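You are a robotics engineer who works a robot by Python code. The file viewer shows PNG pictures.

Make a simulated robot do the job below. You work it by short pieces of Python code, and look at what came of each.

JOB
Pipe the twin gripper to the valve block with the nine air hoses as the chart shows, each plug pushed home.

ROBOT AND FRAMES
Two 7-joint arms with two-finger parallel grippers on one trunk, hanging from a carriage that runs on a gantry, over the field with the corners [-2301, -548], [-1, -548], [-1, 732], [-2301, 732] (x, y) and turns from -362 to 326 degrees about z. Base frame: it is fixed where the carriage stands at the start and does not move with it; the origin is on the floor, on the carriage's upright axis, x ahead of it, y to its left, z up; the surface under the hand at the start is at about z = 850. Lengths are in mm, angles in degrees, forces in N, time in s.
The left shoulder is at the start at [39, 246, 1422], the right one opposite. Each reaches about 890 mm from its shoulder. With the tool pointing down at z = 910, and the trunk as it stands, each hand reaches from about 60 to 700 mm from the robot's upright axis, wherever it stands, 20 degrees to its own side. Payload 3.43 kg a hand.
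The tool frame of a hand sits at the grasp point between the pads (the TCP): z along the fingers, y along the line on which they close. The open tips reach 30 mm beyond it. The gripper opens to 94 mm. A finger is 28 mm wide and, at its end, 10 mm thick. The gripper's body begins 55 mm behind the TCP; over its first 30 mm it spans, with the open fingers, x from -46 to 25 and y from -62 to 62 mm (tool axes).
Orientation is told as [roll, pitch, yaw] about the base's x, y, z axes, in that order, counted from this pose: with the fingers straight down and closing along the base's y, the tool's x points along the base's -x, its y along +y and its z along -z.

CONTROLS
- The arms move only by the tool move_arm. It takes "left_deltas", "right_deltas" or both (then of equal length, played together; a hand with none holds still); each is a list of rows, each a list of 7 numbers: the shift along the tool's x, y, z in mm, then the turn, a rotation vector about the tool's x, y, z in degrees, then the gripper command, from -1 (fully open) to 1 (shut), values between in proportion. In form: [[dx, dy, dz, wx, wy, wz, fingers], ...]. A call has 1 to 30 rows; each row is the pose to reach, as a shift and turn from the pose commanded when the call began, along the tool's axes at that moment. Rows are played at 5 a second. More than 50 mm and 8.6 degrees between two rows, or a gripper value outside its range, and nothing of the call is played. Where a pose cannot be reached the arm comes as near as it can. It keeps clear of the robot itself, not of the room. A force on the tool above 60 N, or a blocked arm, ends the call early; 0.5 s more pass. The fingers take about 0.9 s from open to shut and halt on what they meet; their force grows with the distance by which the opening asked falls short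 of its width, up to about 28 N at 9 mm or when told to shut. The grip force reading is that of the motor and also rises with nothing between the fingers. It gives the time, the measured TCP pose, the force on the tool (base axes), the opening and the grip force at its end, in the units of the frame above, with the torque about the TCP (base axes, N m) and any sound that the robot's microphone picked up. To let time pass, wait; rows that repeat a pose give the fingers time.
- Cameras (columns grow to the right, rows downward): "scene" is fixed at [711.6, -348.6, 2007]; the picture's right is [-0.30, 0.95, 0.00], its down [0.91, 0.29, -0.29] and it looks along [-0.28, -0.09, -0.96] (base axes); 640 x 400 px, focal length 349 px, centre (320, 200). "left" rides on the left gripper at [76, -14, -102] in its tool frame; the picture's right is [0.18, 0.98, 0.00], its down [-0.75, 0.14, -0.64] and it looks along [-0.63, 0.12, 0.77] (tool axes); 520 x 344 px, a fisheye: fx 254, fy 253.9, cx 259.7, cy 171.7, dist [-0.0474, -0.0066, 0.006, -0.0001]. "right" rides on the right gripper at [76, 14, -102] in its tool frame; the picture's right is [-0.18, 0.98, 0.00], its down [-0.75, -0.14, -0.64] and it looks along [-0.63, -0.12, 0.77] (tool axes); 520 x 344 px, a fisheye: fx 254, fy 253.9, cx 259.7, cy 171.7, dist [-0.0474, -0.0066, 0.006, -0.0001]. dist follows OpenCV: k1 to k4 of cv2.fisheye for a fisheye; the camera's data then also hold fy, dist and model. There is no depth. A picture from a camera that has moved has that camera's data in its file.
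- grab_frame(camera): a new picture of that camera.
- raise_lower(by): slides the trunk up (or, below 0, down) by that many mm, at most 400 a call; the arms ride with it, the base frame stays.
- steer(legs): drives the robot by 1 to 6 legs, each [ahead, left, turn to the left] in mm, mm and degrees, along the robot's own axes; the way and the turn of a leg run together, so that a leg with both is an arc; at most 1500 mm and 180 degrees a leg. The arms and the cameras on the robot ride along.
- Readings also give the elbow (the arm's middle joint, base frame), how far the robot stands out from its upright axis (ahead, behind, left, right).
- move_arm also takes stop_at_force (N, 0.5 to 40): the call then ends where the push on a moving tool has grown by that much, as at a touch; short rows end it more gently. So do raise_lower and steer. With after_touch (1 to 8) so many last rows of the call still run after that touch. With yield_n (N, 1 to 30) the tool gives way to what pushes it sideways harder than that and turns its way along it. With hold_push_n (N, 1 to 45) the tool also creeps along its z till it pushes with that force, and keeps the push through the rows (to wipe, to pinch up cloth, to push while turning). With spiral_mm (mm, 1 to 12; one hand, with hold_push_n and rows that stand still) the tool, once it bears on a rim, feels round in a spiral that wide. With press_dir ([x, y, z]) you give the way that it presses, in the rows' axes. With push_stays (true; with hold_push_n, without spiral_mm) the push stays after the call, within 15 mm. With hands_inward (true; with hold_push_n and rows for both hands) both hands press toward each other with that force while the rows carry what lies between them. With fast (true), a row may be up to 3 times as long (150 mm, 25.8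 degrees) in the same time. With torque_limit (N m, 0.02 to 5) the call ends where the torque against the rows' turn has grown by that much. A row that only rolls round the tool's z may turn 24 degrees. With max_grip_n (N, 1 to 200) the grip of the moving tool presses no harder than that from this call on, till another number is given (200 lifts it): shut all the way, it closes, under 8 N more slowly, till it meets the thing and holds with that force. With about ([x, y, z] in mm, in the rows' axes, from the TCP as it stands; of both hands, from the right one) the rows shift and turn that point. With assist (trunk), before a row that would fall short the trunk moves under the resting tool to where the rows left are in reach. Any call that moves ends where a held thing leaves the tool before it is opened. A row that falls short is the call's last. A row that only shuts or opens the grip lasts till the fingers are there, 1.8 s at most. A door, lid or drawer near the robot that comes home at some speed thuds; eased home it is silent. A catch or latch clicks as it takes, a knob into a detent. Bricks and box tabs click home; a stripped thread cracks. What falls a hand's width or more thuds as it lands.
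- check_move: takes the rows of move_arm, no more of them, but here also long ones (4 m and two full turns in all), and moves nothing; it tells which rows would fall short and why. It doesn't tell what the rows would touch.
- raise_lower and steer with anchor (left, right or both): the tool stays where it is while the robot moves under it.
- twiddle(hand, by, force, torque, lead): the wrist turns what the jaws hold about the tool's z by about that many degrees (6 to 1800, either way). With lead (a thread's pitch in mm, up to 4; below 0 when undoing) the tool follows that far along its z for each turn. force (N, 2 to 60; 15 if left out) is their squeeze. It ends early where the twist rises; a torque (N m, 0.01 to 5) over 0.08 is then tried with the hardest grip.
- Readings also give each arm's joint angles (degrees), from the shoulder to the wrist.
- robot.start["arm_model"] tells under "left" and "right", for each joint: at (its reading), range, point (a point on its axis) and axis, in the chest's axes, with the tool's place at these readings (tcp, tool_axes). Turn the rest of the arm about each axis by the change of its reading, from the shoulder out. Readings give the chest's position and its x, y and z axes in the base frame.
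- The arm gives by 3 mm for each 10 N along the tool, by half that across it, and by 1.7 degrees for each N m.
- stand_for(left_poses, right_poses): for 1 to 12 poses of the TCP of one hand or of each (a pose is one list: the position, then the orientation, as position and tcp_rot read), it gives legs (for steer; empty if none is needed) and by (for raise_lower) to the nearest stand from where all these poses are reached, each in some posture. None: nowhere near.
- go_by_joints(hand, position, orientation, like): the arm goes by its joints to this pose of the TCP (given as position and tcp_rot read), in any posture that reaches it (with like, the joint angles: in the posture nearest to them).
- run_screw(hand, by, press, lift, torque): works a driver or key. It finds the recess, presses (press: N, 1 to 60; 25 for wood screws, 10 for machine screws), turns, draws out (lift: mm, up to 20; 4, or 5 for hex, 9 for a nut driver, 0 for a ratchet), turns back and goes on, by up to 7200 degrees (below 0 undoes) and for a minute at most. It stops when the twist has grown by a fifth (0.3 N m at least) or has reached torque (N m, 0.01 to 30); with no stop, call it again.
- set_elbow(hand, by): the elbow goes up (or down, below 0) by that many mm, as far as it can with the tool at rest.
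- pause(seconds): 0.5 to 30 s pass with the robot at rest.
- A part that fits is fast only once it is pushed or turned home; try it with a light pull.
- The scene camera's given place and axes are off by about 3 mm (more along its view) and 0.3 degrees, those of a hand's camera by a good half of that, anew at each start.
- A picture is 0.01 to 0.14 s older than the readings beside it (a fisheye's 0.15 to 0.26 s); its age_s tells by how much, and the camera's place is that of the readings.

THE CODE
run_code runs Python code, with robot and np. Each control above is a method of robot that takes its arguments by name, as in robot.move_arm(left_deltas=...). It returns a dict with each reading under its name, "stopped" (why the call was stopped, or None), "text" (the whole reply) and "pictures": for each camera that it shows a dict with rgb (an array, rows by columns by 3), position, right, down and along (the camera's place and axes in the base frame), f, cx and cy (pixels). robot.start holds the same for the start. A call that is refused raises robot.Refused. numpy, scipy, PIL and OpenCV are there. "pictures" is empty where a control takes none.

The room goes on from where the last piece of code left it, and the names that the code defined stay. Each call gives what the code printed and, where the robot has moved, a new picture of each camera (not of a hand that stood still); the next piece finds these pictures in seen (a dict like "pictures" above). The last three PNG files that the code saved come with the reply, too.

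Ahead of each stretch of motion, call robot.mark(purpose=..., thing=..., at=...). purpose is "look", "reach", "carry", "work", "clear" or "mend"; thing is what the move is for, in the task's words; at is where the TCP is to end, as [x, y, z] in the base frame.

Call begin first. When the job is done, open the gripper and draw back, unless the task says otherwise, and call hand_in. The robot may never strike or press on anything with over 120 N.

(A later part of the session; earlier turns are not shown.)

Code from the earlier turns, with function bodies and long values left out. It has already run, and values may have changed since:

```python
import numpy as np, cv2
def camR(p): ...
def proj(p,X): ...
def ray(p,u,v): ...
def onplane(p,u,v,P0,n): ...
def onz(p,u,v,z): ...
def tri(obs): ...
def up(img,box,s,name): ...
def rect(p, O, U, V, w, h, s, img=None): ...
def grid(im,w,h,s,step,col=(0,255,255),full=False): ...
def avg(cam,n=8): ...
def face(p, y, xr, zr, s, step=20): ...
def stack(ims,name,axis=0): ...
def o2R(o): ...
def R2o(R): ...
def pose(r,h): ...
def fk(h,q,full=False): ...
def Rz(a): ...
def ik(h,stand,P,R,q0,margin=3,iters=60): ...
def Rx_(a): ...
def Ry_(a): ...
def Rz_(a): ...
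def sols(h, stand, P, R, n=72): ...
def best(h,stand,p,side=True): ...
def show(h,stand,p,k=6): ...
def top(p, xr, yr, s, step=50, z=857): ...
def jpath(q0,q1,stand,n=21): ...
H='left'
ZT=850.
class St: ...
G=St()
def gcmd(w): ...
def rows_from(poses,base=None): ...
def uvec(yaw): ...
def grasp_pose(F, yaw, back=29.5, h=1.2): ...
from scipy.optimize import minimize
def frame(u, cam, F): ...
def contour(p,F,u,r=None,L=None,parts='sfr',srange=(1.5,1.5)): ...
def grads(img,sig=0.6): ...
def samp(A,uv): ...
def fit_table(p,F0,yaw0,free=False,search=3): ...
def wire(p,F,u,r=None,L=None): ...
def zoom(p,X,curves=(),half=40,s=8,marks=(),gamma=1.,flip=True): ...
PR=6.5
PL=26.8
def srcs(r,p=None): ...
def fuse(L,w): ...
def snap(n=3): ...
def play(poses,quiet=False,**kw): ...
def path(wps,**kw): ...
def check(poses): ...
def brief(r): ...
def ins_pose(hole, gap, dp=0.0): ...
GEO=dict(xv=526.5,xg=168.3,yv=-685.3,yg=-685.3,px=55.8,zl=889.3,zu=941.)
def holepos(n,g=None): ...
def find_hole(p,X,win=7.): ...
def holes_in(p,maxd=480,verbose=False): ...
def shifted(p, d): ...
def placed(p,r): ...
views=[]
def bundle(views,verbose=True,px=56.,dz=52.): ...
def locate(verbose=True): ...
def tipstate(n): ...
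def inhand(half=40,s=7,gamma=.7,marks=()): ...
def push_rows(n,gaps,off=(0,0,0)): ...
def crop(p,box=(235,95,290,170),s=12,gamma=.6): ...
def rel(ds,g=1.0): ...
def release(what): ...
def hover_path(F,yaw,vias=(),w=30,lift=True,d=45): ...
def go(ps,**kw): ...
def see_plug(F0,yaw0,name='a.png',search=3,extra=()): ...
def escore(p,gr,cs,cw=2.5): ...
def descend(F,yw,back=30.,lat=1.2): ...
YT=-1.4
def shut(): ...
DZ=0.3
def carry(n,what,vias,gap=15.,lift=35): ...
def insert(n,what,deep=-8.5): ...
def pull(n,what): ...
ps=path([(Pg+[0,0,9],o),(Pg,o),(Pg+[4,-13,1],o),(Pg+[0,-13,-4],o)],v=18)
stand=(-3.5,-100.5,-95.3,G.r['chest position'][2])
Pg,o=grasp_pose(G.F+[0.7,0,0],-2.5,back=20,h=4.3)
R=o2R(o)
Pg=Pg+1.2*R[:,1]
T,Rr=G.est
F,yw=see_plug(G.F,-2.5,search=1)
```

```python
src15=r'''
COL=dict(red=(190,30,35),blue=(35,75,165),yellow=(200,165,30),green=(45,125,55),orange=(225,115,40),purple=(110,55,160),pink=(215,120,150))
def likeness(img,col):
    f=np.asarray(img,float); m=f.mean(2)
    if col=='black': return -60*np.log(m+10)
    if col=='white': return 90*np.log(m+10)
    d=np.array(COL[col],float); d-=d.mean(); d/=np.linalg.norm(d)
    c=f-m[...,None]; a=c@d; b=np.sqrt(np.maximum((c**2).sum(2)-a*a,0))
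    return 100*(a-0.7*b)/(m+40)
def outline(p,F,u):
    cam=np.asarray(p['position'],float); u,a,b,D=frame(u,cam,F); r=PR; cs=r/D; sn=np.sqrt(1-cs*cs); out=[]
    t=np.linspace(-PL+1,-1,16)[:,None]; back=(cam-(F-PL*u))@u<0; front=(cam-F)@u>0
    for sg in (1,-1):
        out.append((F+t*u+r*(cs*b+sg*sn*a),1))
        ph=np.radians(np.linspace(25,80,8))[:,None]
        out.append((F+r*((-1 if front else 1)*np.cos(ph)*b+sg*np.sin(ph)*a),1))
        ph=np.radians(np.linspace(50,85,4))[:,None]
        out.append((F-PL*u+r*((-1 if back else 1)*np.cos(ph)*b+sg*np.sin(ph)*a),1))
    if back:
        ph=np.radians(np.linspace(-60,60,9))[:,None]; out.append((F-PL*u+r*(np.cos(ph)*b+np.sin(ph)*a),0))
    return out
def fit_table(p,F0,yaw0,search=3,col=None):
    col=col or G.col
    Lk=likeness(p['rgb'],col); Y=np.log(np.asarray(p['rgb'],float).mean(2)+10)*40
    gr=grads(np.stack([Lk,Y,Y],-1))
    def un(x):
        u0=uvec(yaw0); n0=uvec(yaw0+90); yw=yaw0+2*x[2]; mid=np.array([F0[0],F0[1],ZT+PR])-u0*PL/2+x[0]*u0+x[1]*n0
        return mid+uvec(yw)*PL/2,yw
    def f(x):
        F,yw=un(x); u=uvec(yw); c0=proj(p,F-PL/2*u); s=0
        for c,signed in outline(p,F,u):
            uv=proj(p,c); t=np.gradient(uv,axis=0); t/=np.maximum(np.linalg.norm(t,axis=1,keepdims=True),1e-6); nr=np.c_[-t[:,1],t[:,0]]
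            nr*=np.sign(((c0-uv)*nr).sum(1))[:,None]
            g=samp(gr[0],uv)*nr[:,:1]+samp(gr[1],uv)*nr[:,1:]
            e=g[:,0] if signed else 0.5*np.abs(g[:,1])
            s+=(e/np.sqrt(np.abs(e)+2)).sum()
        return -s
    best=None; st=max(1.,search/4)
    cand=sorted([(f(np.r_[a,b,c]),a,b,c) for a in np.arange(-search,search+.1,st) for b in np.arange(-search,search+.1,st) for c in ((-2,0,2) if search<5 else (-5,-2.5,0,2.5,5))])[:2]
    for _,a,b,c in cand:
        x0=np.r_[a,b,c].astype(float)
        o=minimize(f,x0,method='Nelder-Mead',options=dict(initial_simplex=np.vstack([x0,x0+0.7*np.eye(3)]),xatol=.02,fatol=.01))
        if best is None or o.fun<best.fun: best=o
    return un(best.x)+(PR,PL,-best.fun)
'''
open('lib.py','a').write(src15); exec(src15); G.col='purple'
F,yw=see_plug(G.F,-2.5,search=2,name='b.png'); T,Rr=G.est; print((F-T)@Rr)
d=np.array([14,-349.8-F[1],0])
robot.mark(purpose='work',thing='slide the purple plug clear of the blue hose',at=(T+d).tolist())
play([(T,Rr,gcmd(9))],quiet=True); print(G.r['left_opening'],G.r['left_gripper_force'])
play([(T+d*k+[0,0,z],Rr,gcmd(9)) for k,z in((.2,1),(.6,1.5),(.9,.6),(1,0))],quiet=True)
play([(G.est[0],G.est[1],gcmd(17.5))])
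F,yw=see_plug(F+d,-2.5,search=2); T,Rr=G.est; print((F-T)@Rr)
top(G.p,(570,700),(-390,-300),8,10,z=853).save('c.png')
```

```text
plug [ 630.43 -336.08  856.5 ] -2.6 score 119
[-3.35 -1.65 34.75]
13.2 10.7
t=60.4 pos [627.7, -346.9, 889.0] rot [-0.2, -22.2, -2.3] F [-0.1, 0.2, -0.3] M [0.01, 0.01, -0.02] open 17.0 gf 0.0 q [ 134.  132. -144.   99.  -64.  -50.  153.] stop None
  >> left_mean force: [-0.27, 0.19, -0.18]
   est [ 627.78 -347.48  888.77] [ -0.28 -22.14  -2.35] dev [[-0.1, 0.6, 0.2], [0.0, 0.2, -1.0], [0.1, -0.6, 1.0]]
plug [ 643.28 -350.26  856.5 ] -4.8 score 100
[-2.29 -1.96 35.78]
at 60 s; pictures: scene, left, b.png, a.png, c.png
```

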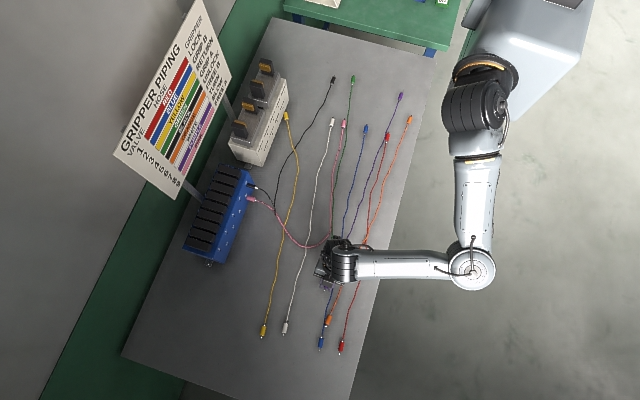

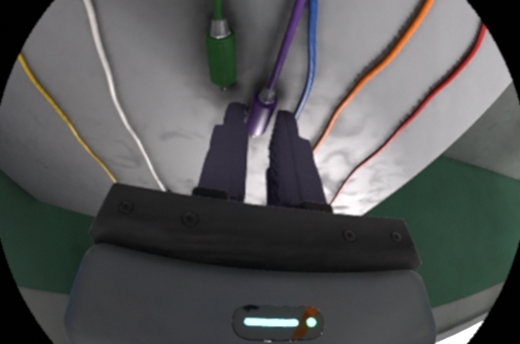

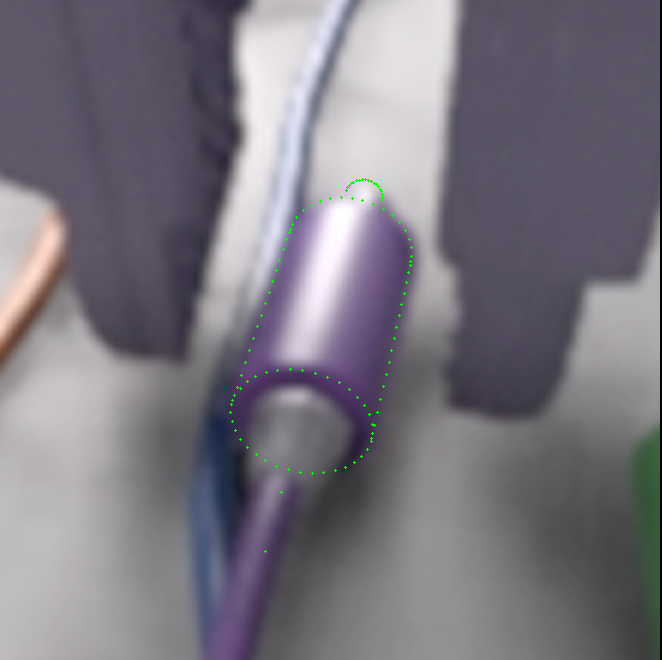

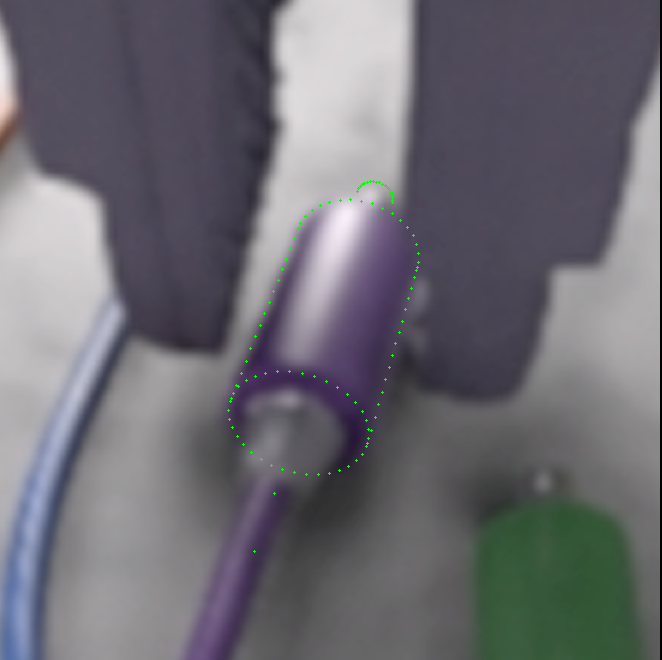

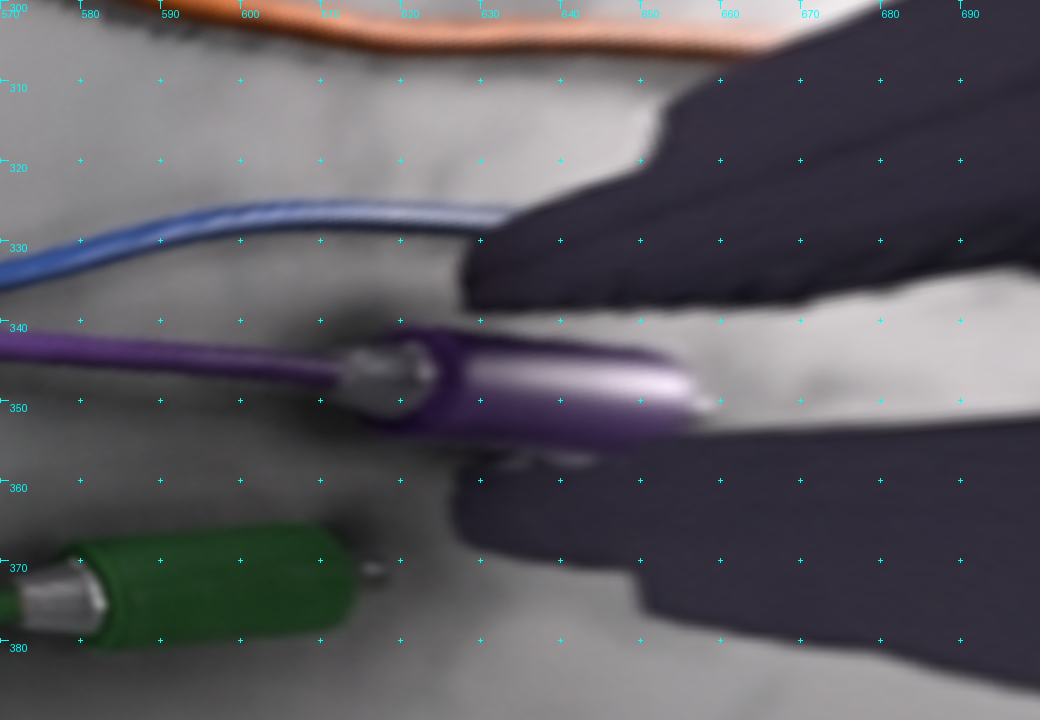

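```python
src16=r'''
def descend(F,yw,back=30.,lat=1.3,first=True):
    Pg,o=grasp_pose(F,yw,back=back,h=0); R=o2R(o); Pg=Pg+R[:,1]*lat
    if first:
        play(path([(Pg+[0,0,10]-2*uvec(yw),o),(Pg+[0,0,3.5],o)],v=20),quiet=True)
        F2,yw2,_,_,sc=fit_table(G.p,F,yw,search=1)
        if np.linalg.norm(F2-F)<3 and abs(yw2-yw)<3: F=(F+2*F2)/3
        Pg,o=grasp_pose(F,yw,back=back,h=0); Pg=Pg+R[:,1]*lat
    z=G.est[0][2]; n=int((z-Pg[2])/1.3)+6; pre=[]
    if not first: pre=[(np.r_[(Pg[:2]+G.est[0][:2])/2,z-0.5],R,G.g)]
    r=play(pre+[(np.r_[Pg[:2],z-1.3*k],R,G.g) for k in range(1,n)],stop_at_force=2.5,quiet=True)
    print('touch z %.1f (nominal %.1f)'%(G.est[0][2],Pg[2]),r[H+'_contact_force'],bool(r['stopped']))
    T,Rr=G.est; dz=ZT+0.4-(T+Rr@[14,0,30])[2]; p=shifted(G.p,np.r_[0,0,dz,0,0,0])
    F,yw3,_,_,sc=fit_table(p,F,yw,search=1); T,Rr=p['tool']
    Ft=(F-T)@Rr; ut=uvec(yw3)@Rr; bk=(F-(T+Rr@[14,0,30]))@uvec(yw3)
    print('in tool',Ft,'yaw diff %.1f'%((yw3-R2o(Rr)[2]+180)%360-180),'back %.1f'%bk,'dz %.1f'%dz)
    G.pre=zoom(p,F-13*uvec(yw3),wire(p,F,uvec(yw3)),half=40,s=6,gamma=.7)
    G.Ft=np.array([Ft[0],YT,Ft[2]]); ut[1]=0; G.ut=ut/np.linalg.norm(ut)
    ok=bool(r['stopped']) and abs(dz)<1.8 and 27.5<bk<33
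    if not ok: print('DESCENT NOT AS EXPECTED'); stack([G.pre],'a.png')
    return ok
def grip_ok():
    r=shut(); ok=11.3<r[H+'_opening']<13.8
    if not ok: print('GRIP NOT AS EXPECTED'); stack([G.pre,G.post],'a.png',1)
    return ok
'''
open('lib.py','a').write(src16); exec(src16)
robot.mark(purpose='reach',thing='purple hose, far plug',at=grasp_pose(G.F,G.yw)[0].tolist())
if descend(G.F,-4,first=False) and grip_ok():
    carry(8,'purple hose plug to valve port 8',[([575,-470,975],[0,-22,-48])])
```

```text
touch z 883.0 (nominal 883.1) [0.2, 0.0, 0.8] True
in tool [-15.93  -0.02  35.48] yaw diff 1.9 back 29.8 dz 0.4
shut: opening 12.8 force 27.9 [0.4, -0.8, 1.0]
t=67.3 pos [500.0, -644.6, 913.7] rot [0.3, -22.1, -89.9] F [-0.7, -0.1, 0.3] M [0.03, 0.0, -0.01] open 12.7 gf 27.4 q [  85.   71. -124.   82.  -30.   -4.  109.] stop None
   est [ 500.08 -645.94  913.88] [  0.24 -22.13 -89.83] dev [[-0.1, 1.3, -0.2], [-0.1, -0.6, -0.3], [0.2, -0.2, 0.5]]
   located by [6, 7, 'LOCK'] shift [ 1.07  1.24 -0.49  0.04 -0.16  0.13] res 0.09
   pin tip - hole [ 0.53  3.66 -1.01]  sleeve gap 13.7  u [0.007, -1.0, 0.002]
at 68 s; pictures: scene, left, a.png
```

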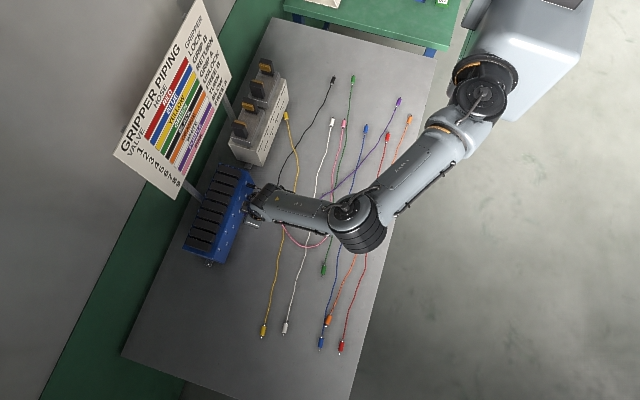

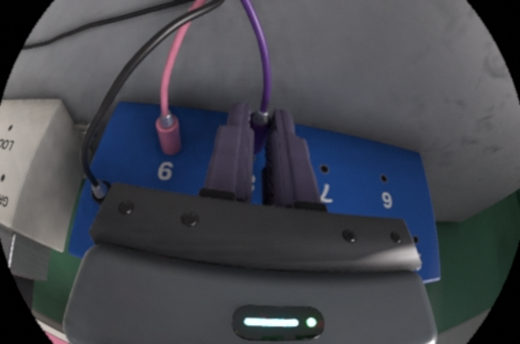

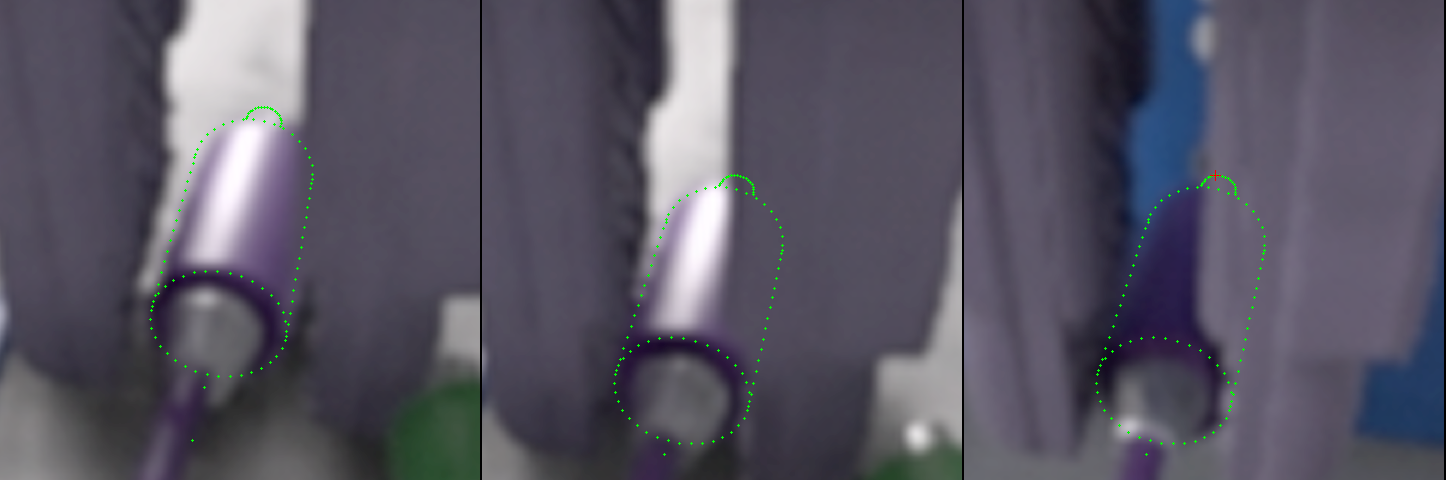

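```python
src17=r'''
def pull(n,what):
    F0=np.array(G.r[H+'_contact_force']); T,R=G.est; d=0.47*(max(F0[1],0)+6); y0=T[1]
    robot.mark(purpose='work',thing='light pull: '+what,at=(T+[0,1,0]).tolist())
    r=play([(T+[0,d*k,-2.2*k],R,1.) for k in (.5,.9,1,1)],quiet=True); locate(False); e=tipstate(n)
    Fm=r.get(H+'_mean force',r[H+'_contact_force']); ok=Fm[1]<-2 and G.est[0][1]-y0<2.5
    print('   pull F',Fm,'moved %.1f'%(G.est[0][1]-y0),'HOLDS' if ok else 'CHECK',[l for l in r['text'].split('\n') if 'heard' in l])
    if ok: G.done.add(n)
    return ok
'''
open('lib.py','a').write(src17); exec(src17)
w='purple plug in valve port 8'
if insert(8,w,deep=-7.5): pull(8,w)
```

```text
pin tip - hole [ 0.52 -1.43  0.47]  sleeve gap 8.6  u [-0.002, -1.0, -0.006]
   entry F [-0.2, 6.4, 3.6] None
NOT ENTERED
at 69 s; pictures: scene, left, a.png
```

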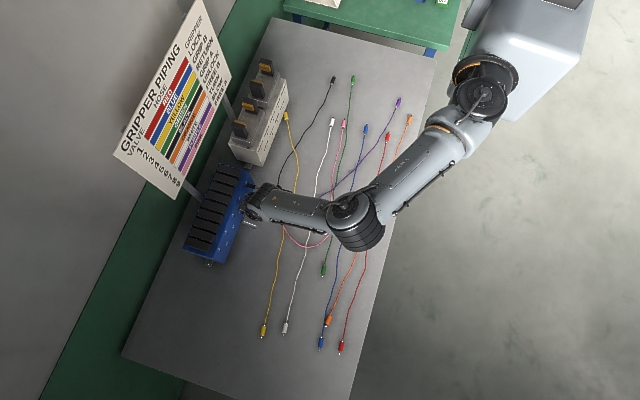

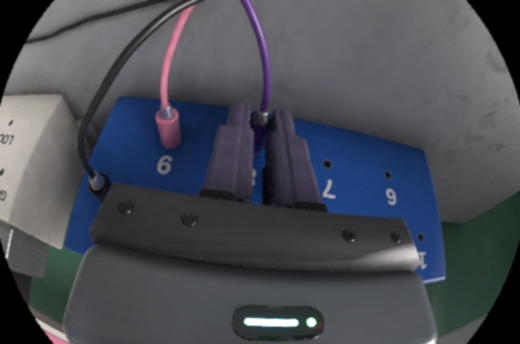

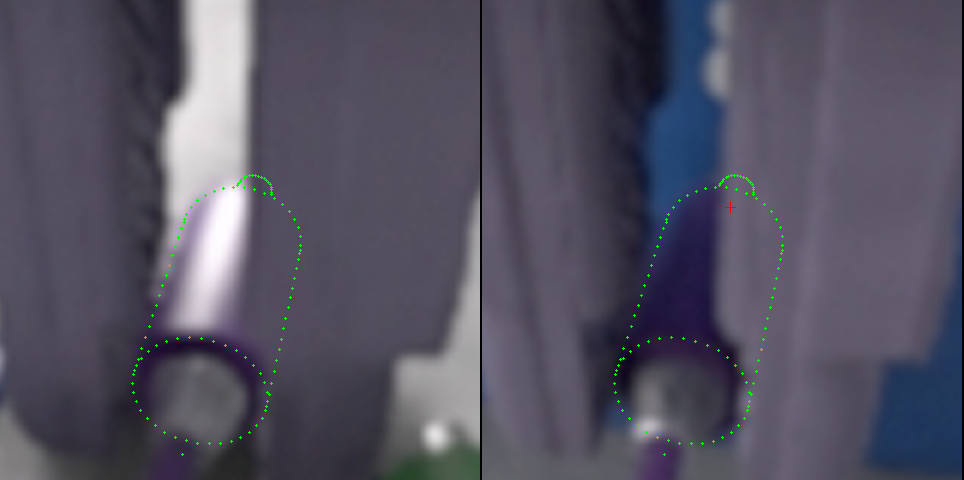

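```python
src18=r'''
def home(n,deep=-7.5):
    h=holepos(n); T,R=G.est; tot=4.5-deep; ks=np.linspace(0,1,7)[1:].tolist()+[1]
    r=play([(T+[0,-tot*k,1.5*min(1,1.5*k)],R,1.) for k in ks],quiet=True,stop_at_force=17); locate(False); e=tipstate(n)
    G.snap='snap' in r['text']; print('   home F',r[H+'_contact_force'],'snap',G.snap,r['stopped'],[l for l in r['text'].split('\n') if 'heard' in l])
    G.home=inhand(s=6,marks=[h]); stack([G.post,G.entry,G.home],'d.png',1)
    return G.snap
def insert(n,what,deep=-7.5,off=(0,0,0)):
    h=holepos(n); P0,o=ins_pose(h+[0,0,DZ]+np.array(off),0); R=o2R(o)
    robot.mark(purpose='work',thing='push home: '+what,at=P0.tolist())
    g0=(G.est[0]-P0)[1]
    gaps=[g for g in (14,12,10,8,6,4.5) if g<g0-0.5]
    r=play([(P0+[0,g,0],R,1.) for g in gaps],quiet=True); locate(False); e=tipstate(n); print('   entry F',r[H+'_contact_force'],r['stopped'])
    G.entry=inhand(s=6,marks=[h])
    if e[1]>-1.0 or r['stopped'] or np.hypot(e[0]-.4,e[2]-.2)>1.5: print('NOT ENTERED'); stack([G.post,G.entry],'d.png',1); return False
    return home(n,deep)
'''
open('lib.py','a').write(src18); exec(src18)
if home(8): pull(8,w)
```

```text
pin tip - hole [ 0.41 -8.49 -0.13]  sleeve gap 1.5  u [-0.003, -1.0, -0.018]
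   home F [-1.3, 14.1, 5.9] snap True None ['heard: snap']
   pin tip - hole [ 0.43 -8.49 -0.07]  sleeve gap 1.5  u [-0.0, -1.0, -0.003]
   pull F [0.5, 0.5, 3.1] moved 0.4 CHECK []
at 71 s; pictures: scene, left, d.png
```

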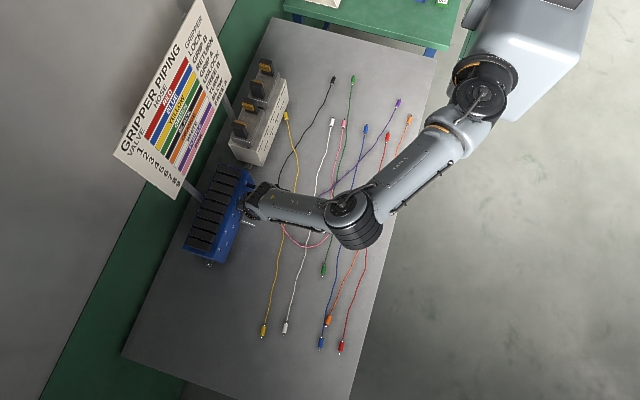

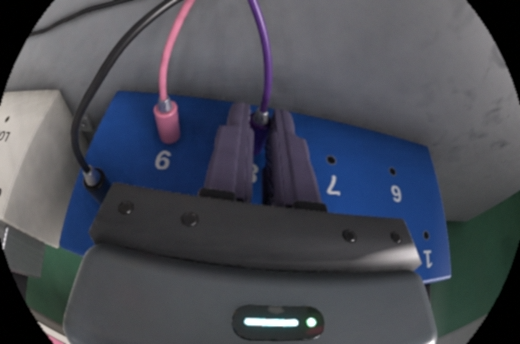

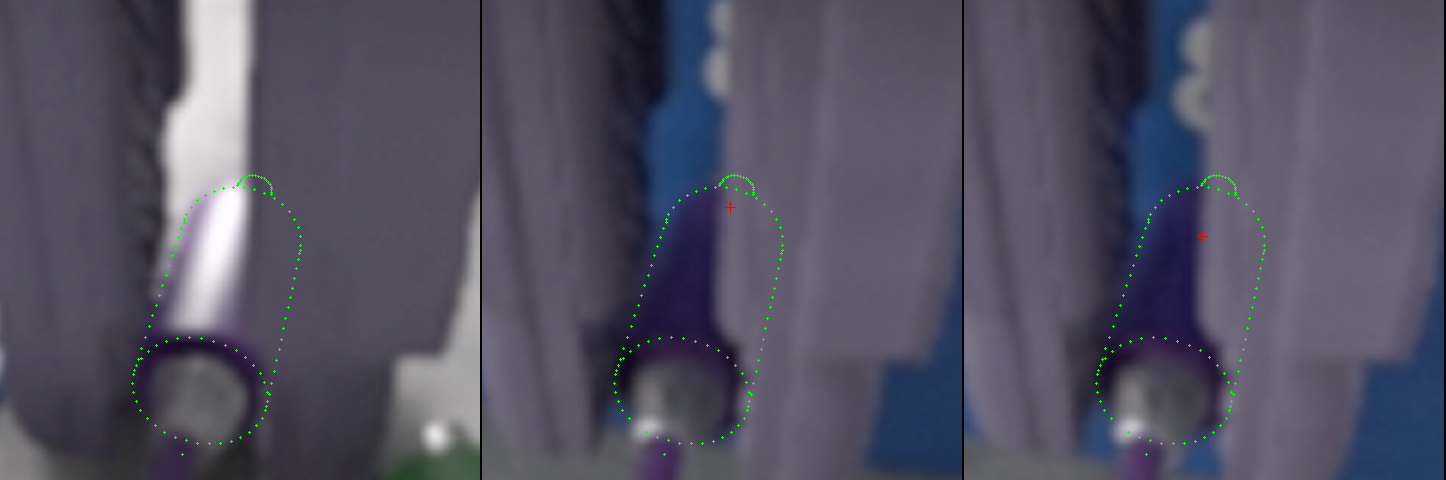

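```python
src19=r'''
def pull(n,what,d=None,dz=-1.8,deep=-7.5):
    T,R=G.est; y0=T[1]; gap=(T+R@G.Ft-holepos(n))[1]
    if d is None: d=gap-deep+3.3
    robot.mark(purpose='work',thing='light pull: '+what,at=(T+[0,1,0]).tolist())
    r=play([(T+[0,d*k,dz*k],R,1.) for k in (.5,.9,1,1)],quiet=True); locate(False); e=tipstate(n)
    Fm=r.get(H+'_mean force',r[H+'_contact_force']); ok=Fm[1]<-2 and G.est[0][1]-y0<2.5
    print('   pull F',Fm,'moved %.1f'%(G.est[0][1]-y0),'HOLDS' if ok else 'CHECK',[l for l in r['text'].split('\n') if 'heard' in l])
    if ok: G.done.add(n)
    return ok
def next_plug(col,end,F0,yaw0,vias,w=28,search=4,last=None):
    if last: release(last)
    G.col=col; ps,Pg=hover_path(F0,yaw0,vias=vias,w=w)
    robot.mark(purpose='reach',thing='%s hose, %s plug'%(col,end),at=Pg.tolist())
    go(ps); F,yw=see_plug(F0,yaw0,search=search)
    top(G.p,(F[0]-90,F[0]+90),(F[1]-55,F[1]+55),5,10,z=853).save('b.png')
'''
open('lib.py','a').write(src19); exec(src19)
if pull(8,w,d=3.2,dz=0):
    next_plug('green','far',(606,-372),5,[([540,-490,1010],[0,-22,-50])],last=w)
```

```text
pin tip - hole [ 0.33 -8.32  0.03]  sleeve gap 1.7  u [-0.0, -1.0, 0.005]
   pull F [0.9, -7.2, -1.2] moved 0.4 HOLDS []
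CHECK left hand would fall short: row 13, 14, 15, 16 (row 13: joint 3, 5, 7 at its end (1 is at the shoulder); short by 14.0 mm and 6.0 degrees; another posture of the arm reaches the last pose; with assist the robot looks for a place from which the rows are in reach)
Traceback (most recent call last):
  File "code46", line 21, in <module>
    next_plug('green','far',(606,-372),5,[([540,-490,1010],[0,-22,-50])],last=w)
    ~~~~~~~~~^^^^^^^^^^^^^^^^^^^^^^^^^^^^^^^^^^^^^^^^^^^^^^^^^^^^^^^^^^^^^^^^^^^
RuntimeError: not in reach
at 73 s; pictures: scene, left
```

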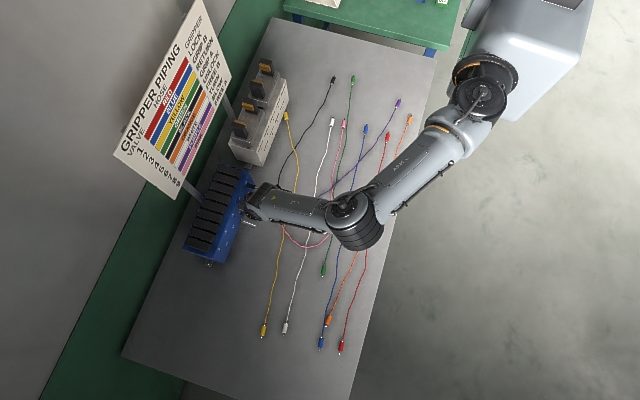

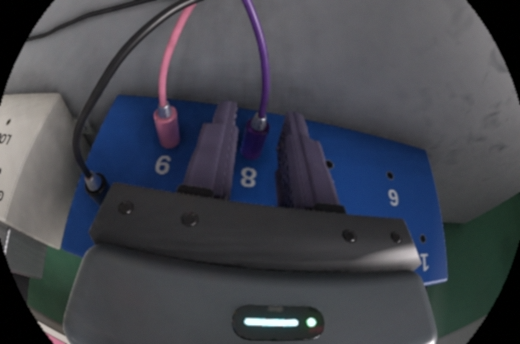

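```python
stand=(-3.5,-100.5,-95.3,G.r['chest position'][2]); T,R=G.est
Pl=T+[5,45,85]; ol=[0,-22,-85]
qa,e=ik('left',stand,Pl,o2R(ol),G.r['left_joint angles']); print(qa,e)
Pg,o=grasp_pose((606,-372),5,back=30,h=0); Ph=Pg-o2R(o)[:,2]*45
for PP in (Ph+[0,0,50],):
  oo=sols('left',stand,PP,o2R(o))
  for s in sorted(oo,key=lambda a:a[0][6])[::2]:
    if s[1]>8: print('   ',np.round(s[0]),round(s[1]),np.round(s[2]),np.round(jpath(qa,s[0],stand)))
show('left',stand,list(Pl)+ol,16)
```

```text
[  96.83   83.86 -120.12   97.02  -46.21  -10.29  110.6 ] 0.005516069384761353
    [  78.  100. -109.  117.  -72.  -31. -152.] 12 [ 578. -165. 1366.] [  20. -610.  966. 1000.]
    [ -26.  115.  -30.  120.  -43.  -20. -140.] 24 [ 543. -273. 1475.] [  40. -610.  946. 1000.]
    [ -42.  130.  -29.  120.  -27.  -17. -132.] 17 [ 492. -345. 1505.] [  78. -610.  944. 1006.]
    [ 104.   11.  133.  121.   22.  -16. -108.] 14 [ 296. -493. 1431.] [1008. -795.  975. 1961.]
    [  91.    1.  122.  120.   39.  -19. -100.] 24 [ 239. -503. 1360.] [ 994. -801.  975. 1955.]
    [ 75.  -7. 107. 118.  57. -25. -92.] 16 [ 197. -486. 1272.] [ 954. -807.  975. 1925.]
    [ -29.   26.   26.  119.   52. -104.   36.] 11 [ 407.  -59. 1094.] [ 228. -776.  975. 1137.]
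    [ -26.   19.   32.  120.   35. -103.   44.] 12 [ 373.  -60. 1075.] [ 264. -776.  975. 1151.]
    [ -23.   13.   38.  121.   18. -102.   52.] 13 [ 344.  -66. 1062.] [ 293. -776.  975. 1169.]
    [ -20.    9.   43.  121.    2. -101.   60.] 14 [ 319.  -79. 1050.] [ 317. -777.  975. 1190.]
    [ -16.    5.   49.  121.  -14. -101.   68.] 14 [ 297.  -98. 1041.] [ 335. -778.  975. 1214.]
    [ -10.    2.   55.  120.  -31. -102.   76.] 13 [ 279. -123. 1035.] [ 350. -781.  975. 1241.]
    [  -4.   -1.   62.  119.  -48. -104.   84.] 11 [ 263. -156. 1031.] [ 363. -784.  975. 1274.]
[np.float64(506.08666068647517), np.float64(-610.2727051731719), np.float64(999.9857405417225), 0, -22, -85] 49
    [  83.   -3.  103.   93.   72.  -29. -168.] 4 [ 221. -500. 1323.]
    [  18.   15.   25.   92.   73. -102.  -88.] 11 [ 325. -298. 1070.]
    [ 17.  10.  31.  96.  56. -99. -76.] 16 [ 302. -294. 1063.]
    [ 17.   7.  36.  98.  38. -98. -64.] 17 [ 284. -292. 1058.]
    [ 18.   4.  41.  99.  21. -97. -52.] 18 [ 269. -292. 1057.]
    [ 19.   2.  46. 100.   4. -97. -40.] 18 [ 258. -296. 1058.]
    [ 21.   0.  52. 100. -14. -97. -28.] 18 [ 251. -305. 1061.]
    [ 24.  -0.  57.  99. -32. -97. -16.] 18 [ 249. -316. 1066.]
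    [ 27.  -0.  62.  97. -49. -99.  -4.] 16 [ 250. -331. 1075.]
    [  31.    1.   67.   94.  -66. -101.    8.] 14 [ 253. -349. 1086.]
    [  4.  55.  11.  91. -79. -37.  88.] 5 [ 516. -231. 1185.]
    [  7.  76. -14.  95. -61. -20. 100.] 23 [ 559. -234. 1283.]
    [ 110.   83. -135.   97.  -44.   -9.  112.] 12 [ 563. -262. 1371.]
    [-44. 112.   3.  99. -27.  -3. 124.] 22 [ 539. -305. 1441.]
    [-46. 127. -11. 100.  -9.   0. 136.] 20 [ 494. -354. 1487.]
    [-52. 142. -22. 100.   8.   0. 148.] 5 [ 436. -404. 1506.]
    [113.  17. 139.  98.  37.  -6. 168.] 4 [ 326. -475. 1473.]
at 73 s; pictures: none, as the robot has not moved
```

```python
def lst(P,o,qa,lo=-999,hi=999,step=1,mm=2):
    oo=sols('left',stand,P,o2R(o)); print(np.round(P),o)
    for s in sorted(oo,key=lambda a:a[0][6])[::step]:
        if s[1]>mm and lo<s[0][6]<hi: print('   ',np.round(s[0]),round(s[1]),np.round(s[2]),np.round(jpath(qa,s[0],stand)))
lst(Ph,o,qa,90,180); lst(Pg,o,qa,90,180,2); lst(np.array([545,-480,975.]),[0,-22,-45],qa,20,150)
```

```text
[ 561. -376.  925.] [0, -22.0, 5]
    [-14.   4.  54. 113. -44. -95.  92.] 20 [ 291. -107. 1039.] [ 289. -777.  925. 1181.]
    [-12.   3.  56. 113. -50. -95.  96.] 20 [ 289. -115. 1037.] [ 286. -778.  925. 1186.]
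    [-10.   3.  58. 112. -56. -96. 100.] 19 [ 287. -125. 1035.] [ 283. -778.  925. 1192.]
    [ -8.   3.  60. 111. -63. -97. 104.] 18 [ 285. -136. 1034.] [ 279. -779.  925. 1199.]
    [ -6.   3.  62. 110. -70. -98. 108.] 14 [ 283. -148. 1033.] [ 276. -780.  925. 1209.]
    [ -3.   2.  65. 109. -77. -99. 112.] 7 [ 280. -163. 1032.] [ 273. -782.  925. 1221.]
[ 578. -374.  883.] [0, -22.0, 5]
    [-20.   9.  48. 106. -34. -86.  92.] 29 [ 324.  -80. 1052.] [ 233. -777.  883. 1119.]
    [-19.  10.  49. 105. -43. -86. 100.] 29 [ 329.  -84. 1052.] [ 225. -772.  883. 1113.]
    [-18.  11.  50. 104. -53. -86. 108.] 29 [ 336.  -89. 1053.] [ 216. -767.  883. 1106.]
    [-17.  13.  51. 103. -61. -86. 116.] 23 [ 343.  -95. 1054.] [ 205. -761.  883. 1099.]
    [-17.  14.  51. 102. -69. -85. 124.] 15 [ 352.  -99. 1056.] [ 194. -754.  883. 1090.]
    [-17.  16.  50. 100. -76. -85. 132.] 8 [ 363. -103. 1059.] [ 182. -745.  883. 1079.]
[ 545. -480.  975.] [0, -22, -45]
    [  5.  -2.  60. 114. -35. -93.  24.] 21 [ 247. -210. 1033.] [ 374. -805.  975. 1334.]
    [  6.  -2.  62. 113. -41. -93.  28.] 21 [ 246. -217. 1034.] [ 374. -805.  975. 1337.]
    [  8.  -2.  63. 113. -47. -94.  32.] 21 [ 246. -225. 1035.] [ 374. -804.  975. 1341.]
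    [  9.  -2.  65. 112. -53. -94.  36.] 21 [ 246. -233. 1037.] [ 373. -803.  975. 1346.]
    [ 11.  -2.  67. 111. -59. -95.  40.] 20 [ 246. -242. 1039.] [ 372. -803.  975. 1350.]
    [ 13.  -2.  69. 111. -66. -96.  44.] 18 [ 246. -252. 1042.] [ 373. -802.  975. 1356.]
    [ 15.  -2.  72. 110. -73. -97.  48.] 11 [ 246. -264. 1045.] [ 373. -802.  975. 1363.]
    [ 18.  -2.  74. 109. -80. -98.  52.] 4 [ 246. -278. 1050.] [ 377. -802.  975. 1374.]
    [-30.  56.  31. 109. -78. -45. 132.] 6 [ 532. -126. 1202.] [ 123. -637.  969. 1004.]
    [-37.  63.  30. 110. -71. -40. 136.] 13 [ 552. -130. 1244.] [ 109. -622.  960. 1000.]
    [-47.  70.  32. 111. -64. -36. 140.] 19 [ 566. -140. 1283.] [  95. -612.  953. 1000.]
    [-61.  77.  39. 112. -58. -32. 144.] 5 [ 575. -155. 1321.] [  81. -610.  948. 1000.]
    [ 119.  103. -141.  112.  -58.  -32.  144.] 6 [ 575. -155. 1321.] [  20. -610.  975. 1000.]
    [  88.   98. -116.  112.  -52.  -29.  148.] 24 [ 578. -174. 1357.] [   6. -610.  975. 1000.]
at 73 s; pictures: none, as the robot has not moved
```

```python
for zc in (1420,1460,1500):
    stand=(-3.5,-100.5,-95.3,zc); print('trunk',zc)
    lst(Ph,o,qa,130,180,1,0); lst(Pg,o,qa,130,180,2,0)
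```

```text
trunk 1420
[ 561. -376.  925.] [0, -22.0, 5]
    [-19.  16.  47. 102. -72. -84. 132.] 12 [ 360.  -93. 1110.] [ 211. -738.  925. 1114.]
    [-19.  17.  46. 101. -76. -84. 136.] 8 [ 366.  -94. 1112.] [ 204. -734.  925. 1109.]
    [-19.  18.  45. 101. -79. -83. 140.] 5 [ 373.  -96. 1115.] [ 198. -728.  925. 1103.]
    [-19.  20.  44. 100. -81. -82. 144.] 3 [ 381.  -97. 1118.] [ 192. -723.  925. 1097.]
    [-19.  22.  43. 100. -84. -81. 148.] 0 [ 390.  -96. 1123.] [ 186. -715.  925. 1089.]
    [-27.  37.  30. 100. -84. -68. 168.] 0 [ 464.  -90. 1176.] [ 159. -661.  925. 1055.]
[ 578. -374.  883.] [0, -22.0, 5]
    [-27.  29.  33.  95. -57. -71. 136.] 27 [ 426.  -71. 1152.] [ 187. -708.  883. 1062.]
    [-29.  33.  30.  94. -60. -68. 144.] 24 [ 447.  -74. 1167.] [ 176. -692.  883. 1057.]
    [-30.  39.  26.  94. -62. -64. 152.] 20 [ 470.  -80. 1185.] [ 164. -673.  883. 1052.]
    [-32.  45.  20.  94. -63. -59. 160.] 12 [ 494.  -89. 1208.] [ 150. -653.  882. 1050.]
    [-34.  52.  14.  94. -61. -54. 168.] 4 [ 518. -103. 1236.] [ 130. -633.  881. 1050.]
trunk 1460
[ 561. -376.  925.] [0, -22.0, 5]
    [-27.  25.  34.  98. -55. -74. 132.] 29 [ 405.  -67. 1180.] [ 211. -715.  925. 1106.]
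    [-27.  27.  33.  97. -57. -73. 136.] 27 [ 414.  -69. 1185.] [ 205. -709.  925. 1103.]
    [-27.  29.  32.  97. -60. -72. 140.] 24 [ 424.  -70. 1190.] [ 200. -702.  925. 1101.]
    [-28.  31.  30.  97. -61. -71. 144.] 23 [ 434.  -72. 1197.] [ 193. -694.  925. 1098.]
    [-28.  33.  28.  96. -63. -69. 148.] 21 [ 444.  -75. 1204.] [ 186. -685.  925. 1096.]
    [-29.  36.  26.  96. -64. -67. 152.] 20 [ 456.  -77. 1213.] [ 179. -677.  925. 1094.]
    [-30.  38.  24.  96. -65. -65. 156.] 16 [ 467.  -81. 1223.] [ 172. -668.  925. 1092.]
    [-31.  42.  22.  96. -65. -63. 160.] 12 [ 480.  -85. 1234.] [ 163. -658.  925. 1091.]
    [-31.  45.  19.  96. -65. -61. 164.] 8 [ 492.  -91. 1246.] [ 154. -648.  924. 1090.]
    [-32.  49.  16.  96. -65. -58. 168.] 4 [ 505.  -98. 1260.] [ 143. -638.  924. 1090.]
[ 578. -374.  883.] [0, -22.0, 5]
    [-29.  35.  22.  89. -46. -64. 136.] 36 [ 450.  -76. 1208.] [ 184. -698.  883. 1094.]
    [-30.  40.  19.  89. -48. -61. 144.] 28 [ 470.  -84. 1224.] [ 170. -680.  883. 1091.]
    [-30.  45.  14.  88. -50. -57. 152.] 20 [ 490.  -94. 1241.] [ 154. -662.  883. 1090.]
    [-30.  51.   8.  88. -51. -53. 160.] 12 [ 509. -109. 1262.] [ 134. -643.  883. 1090.]
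    [-29.  57.   0.  88. -51. -49. 168.] 4 [ 527. -128. 1285.] [ 111. -626.  883. 1090.]
trunk 1500
[ 561. -376.  925.] [0, -22.0, 5]
    [-29.  31.  24.  92. -44. -68. 132.] 37 [ 432.  -70. 1237.] [ 205. -705.  925. 1136.]
    [-29.  33.  22.  91. -46. -66. 136.] 36 [ 441.  -73. 1243.] [ 198. -698.  925. 1134.]
    [-29.  35.  21.  91. -47. -65. 140.] 32 [ 451.  -76. 1249.] [ 191. -690.  925. 1132.]
    [-29.  37.  19.  91. -49. -64. 144.] 28 [ 460.  -80. 1256.] [ 183. -681.  925. 1132.]
    [-30.  40.  17.  91. -50. -62. 148.] 24 [ 470.  -85. 1264.] [ 175. -673.  925. 1131.]
    [-30.  42.  14.  90. -51. -60. 152.] 20 [ 480.  -90. 1273.] [ 166. -664.  925. 1130.]
    [-30.  45.  12.  90. -52. -59. 156.] 16 [ 490.  -96. 1282.] [ 156. -655.  925. 1130.]
    [-30.  48.   9.  90. -53. -57. 160.] 12 [ 500. -104. 1292.] [ 145. -647.  925. 1130.]
    [-30.  51.   6.  90. -53. -54. 164.] 8 [ 510. -112. 1302.] [ 133. -638.  925. 1130.]
    [-29.  55.   2.  90. -53. -52. 168.] 4 [ 520. -121. 1314.] [ 121. -629.  925. 1130.]
[ 578. -374.  883.] [0, -22.0, 5]
    [-27.  39.  12.  82. -37. -58. 136.] 36 [ 462.  -93. 1254.] [ 175. -694.  883. 1131.]
    [-27.  43.   7.  81. -40. -55. 144.] 28 [ 480. -104. 1268.] [ 159. -676.  883. 1130.]
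    [-26.  48.   1.  81. -41. -52. 152.] 20 [ 497. -117. 1284.] [ 139. -658.  883. 1130.]
    [-24.  54.  -6.  81. -42. -48. 160.] 12 [ 513. -134. 1302.] [ 118. -640.  883. 1130.]
    [-21.  59. -16.  81. -43. -44. 168.] 4 [ 527. -154. 1320.] [  95. -624.  883. 1130.]
at 73 s; pictures: none, as the robot has not moved
```

```python
robot.mark(purpose='clear',thing='purple plug in valve port 8',at=(G.est[0]+[0,0,80]).tolist())
G.r=robot.raise_lower(by=80); G.cmd=None; snap(); brief(G.r)
G.col='green'; ps,Pg=hover_path((606,-372),5,vias=[([545,-490,985],[0,-22,-48])],w=28,lift=False); c=check(ps)
if 'every row' in c['text']:
    robot.mark(purpose='reach',thing='green hose, far plug',at=Pg.tolist()); play(ps); F,yw=see_plug((606,-372),5,search=4)
    top(G.p,(F[0]-90,F[0]+90),(F[1]-55,F[1]+55),5,10,z=853).save('b.png')
```

```text
t=74.7 pos [500.8, -654.1, 993.5] rot [-0.4, -21.7, -90.0] F [-0.4, 0.7, -0.2] M [0.02, -0.02, -0.01] open 27.7 gf 0.1 q [  84.   69. -124.   80.  -30.   -2.  108.] stop None
check: every row is in reach
t=80.9 pos [562.1, -375.9, 926.9] rot [0.0, -22.2, 4.9] F [0.6, -0.6, -0.3] M [-0.02, -0.01, -0.01] open 27.7 gf 0.0 q [-25.  24.  36.  98. -60. -76. 134.] stop None
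   est [ 561.75 -376.5   926.73] [ -0.   -22.08   4.86] dev [[0.4, 0.6, 0.2], [-0.5, 0.1, -1.0], [0.3, -0.5, 1.1]]
plug [ 605.4  -371.41  856.5 ] 6.3 score 133
at 81 s; pictures: scene, right, left, a.png, b.png
```

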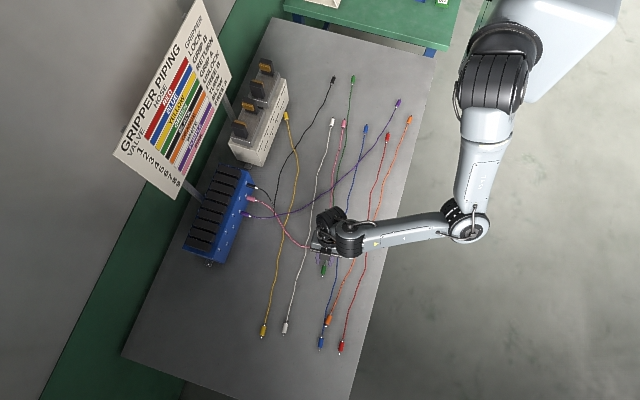

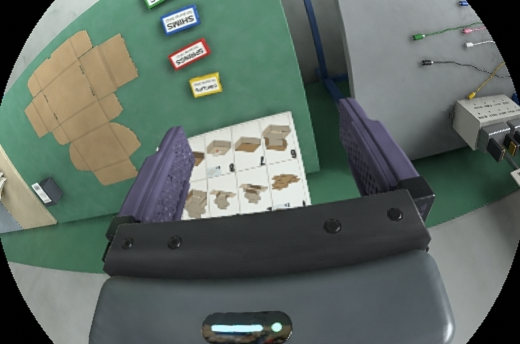

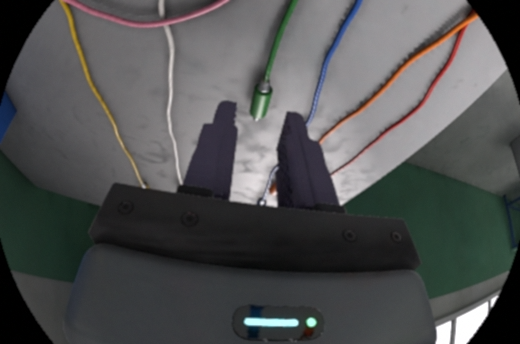

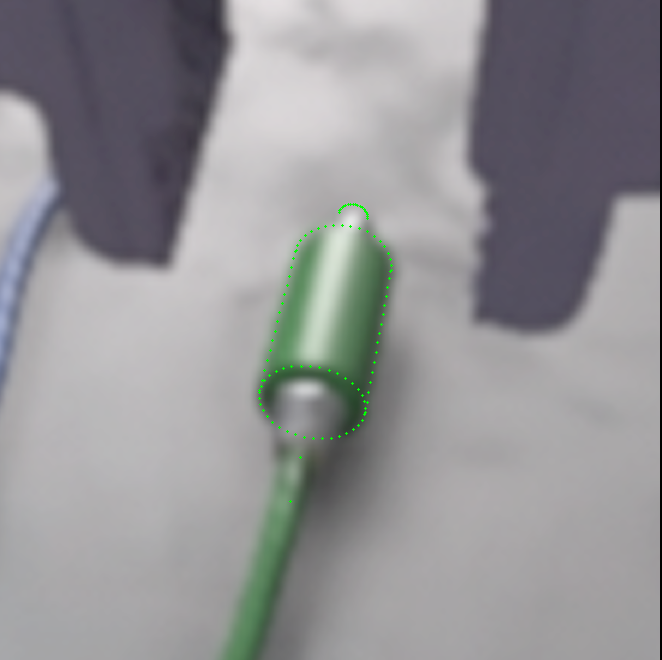

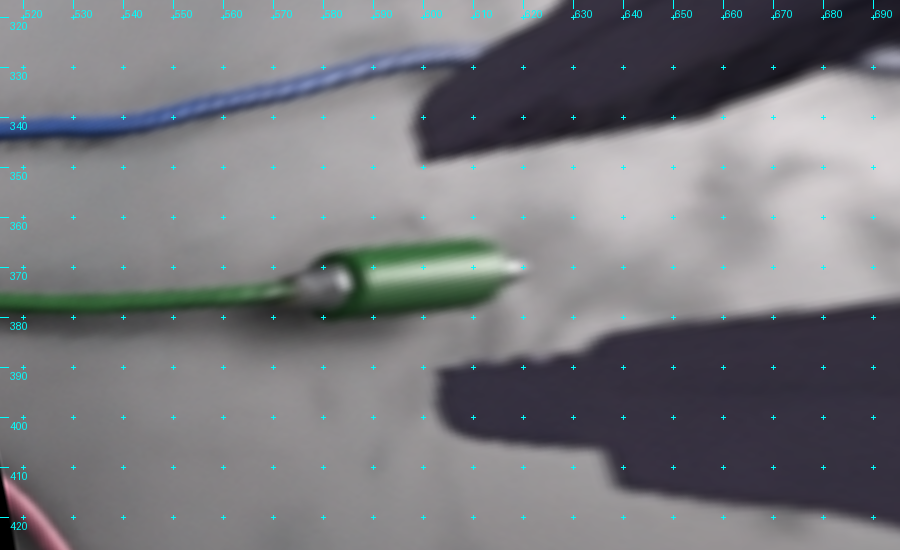

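```python
if descend(G.F,G.yw) and grip_ok():
    carry(4,'green hose plug to valve port 4',[([545,-480,985],[0,-22,-48])])
```

```text
touch z 883.5 (nominal 883.1) [0.1, -0.7, 0.3] True
in tool [-16.77  -0.41  35.9 ] yaw diff 0.5 back 30.7 dz -0.0
shut: opening 12.6 force 27.8 [0.6, 0.5, 0.3]
t=88.6 pos [474.7, -642.6, 966.5] rot [0.0, -22.0, -89.8] F [-0.1, 1.0, 0.4] M [0.03, 0.01, 0.0] open 12.5 gf 28.7 q [  8.  44.   2.  76. -60. -40.  63.] stop None
   est [ 472.93 -641.69  966.3 ] [ -0.02 -21.95 -89.74] dev [[1.8, -0.9, 0.2], [-0.5, 0.4, -0.9], [-0.6, 0.2, 0.9]]
   located by [1, 2, 3, 7, 'GRIP A', 'FREE A', 'LOCK', 'UNLOCK'] shift [ 0.27  2.67 -0.91  0.09 -0.11  0.12] res 0.12
   pin tip - hole [ 0.42  8.5  -1.28]  sleeve gap 18.5  u [0.006, -1.0, -0.004]
at 89 s; pictures: scene, left, a.png
```

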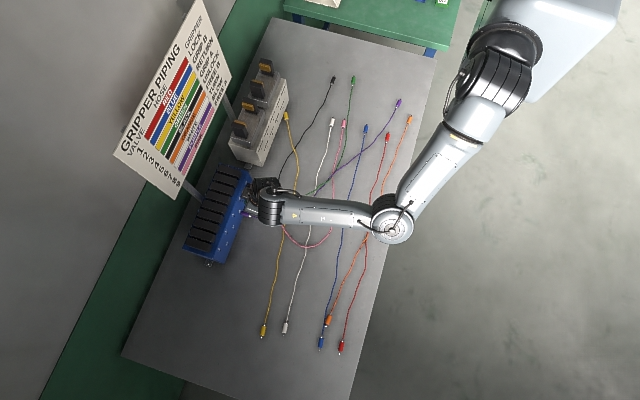

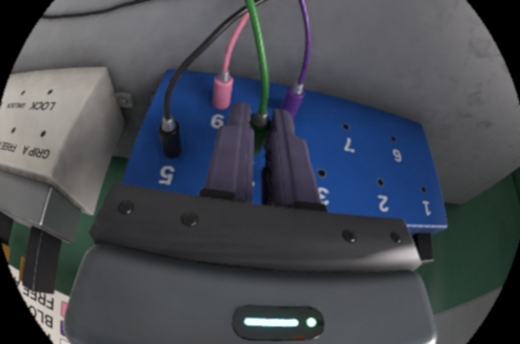

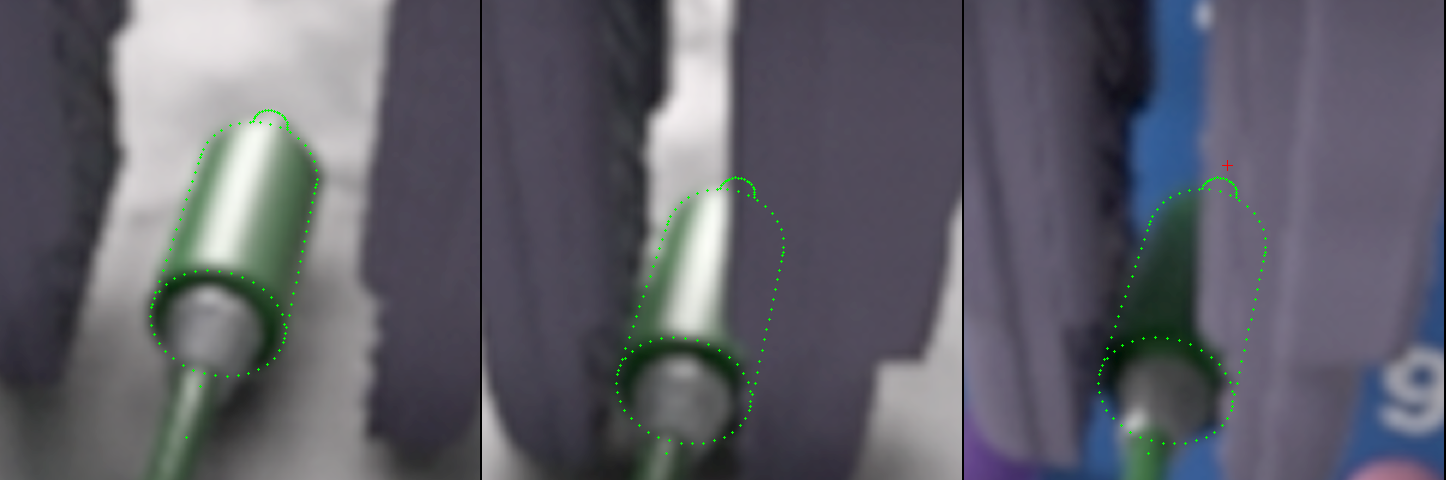

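```python
g,mr,ds=bundle(views); GEO.update(g); locate(); tipstate(4)
w='green plug in valve port 4'
if insert(4,w): pull(4,w)
```

```text
{'xv': (527.9, 0.33), 'xg': (167.97, 0.41), 'yv': (-687.48, 0.38), 'yg': (-687.47, 0.39), 'px': (56.0, 0.02), 'zl': (887.72, 0.4), 'zu': (939.76, 0.38)} mount rot [-0.14  0.09 -0.05] rms 0.47
   located by [1, 2, 3, 6, 7, 'GRIP A', 'FREE A', 'LOCK', 'UNLOCK'] shift [ 0.45  1.74 -0.66  0.09 -0.12  0.12] res 0.11
   pin tip - hole [ 0.38  8.58 -1.23]  sleeve gap 18.6  u [0.007, -1.0, -0.004]
   pin tip - hole [ 0.34 -2.55 -0.77]  sleeve gap 7.5  u [-0.004, -1.0, -0.011]
   entry F [-2.3, 7.9, 0.5] None
   pin tip - hole [ 0.19 -8.72 -1.53]  sleeve gap 1.3  u [-0.009, -1.0, -0.026]
   home F [-4.4, 16.7, 2.6] snap True None ['heard: snap']
   pin tip - hole [ 0.22 -9.18 -0.81]  sleeve gap 0.8  u [-0.0, -1.0, -0.001]
   pull F [-0.3, -4.7, -3.5] moved 0.2 HOLDS []
at 92 s; pictures: scene, left, d.png
```

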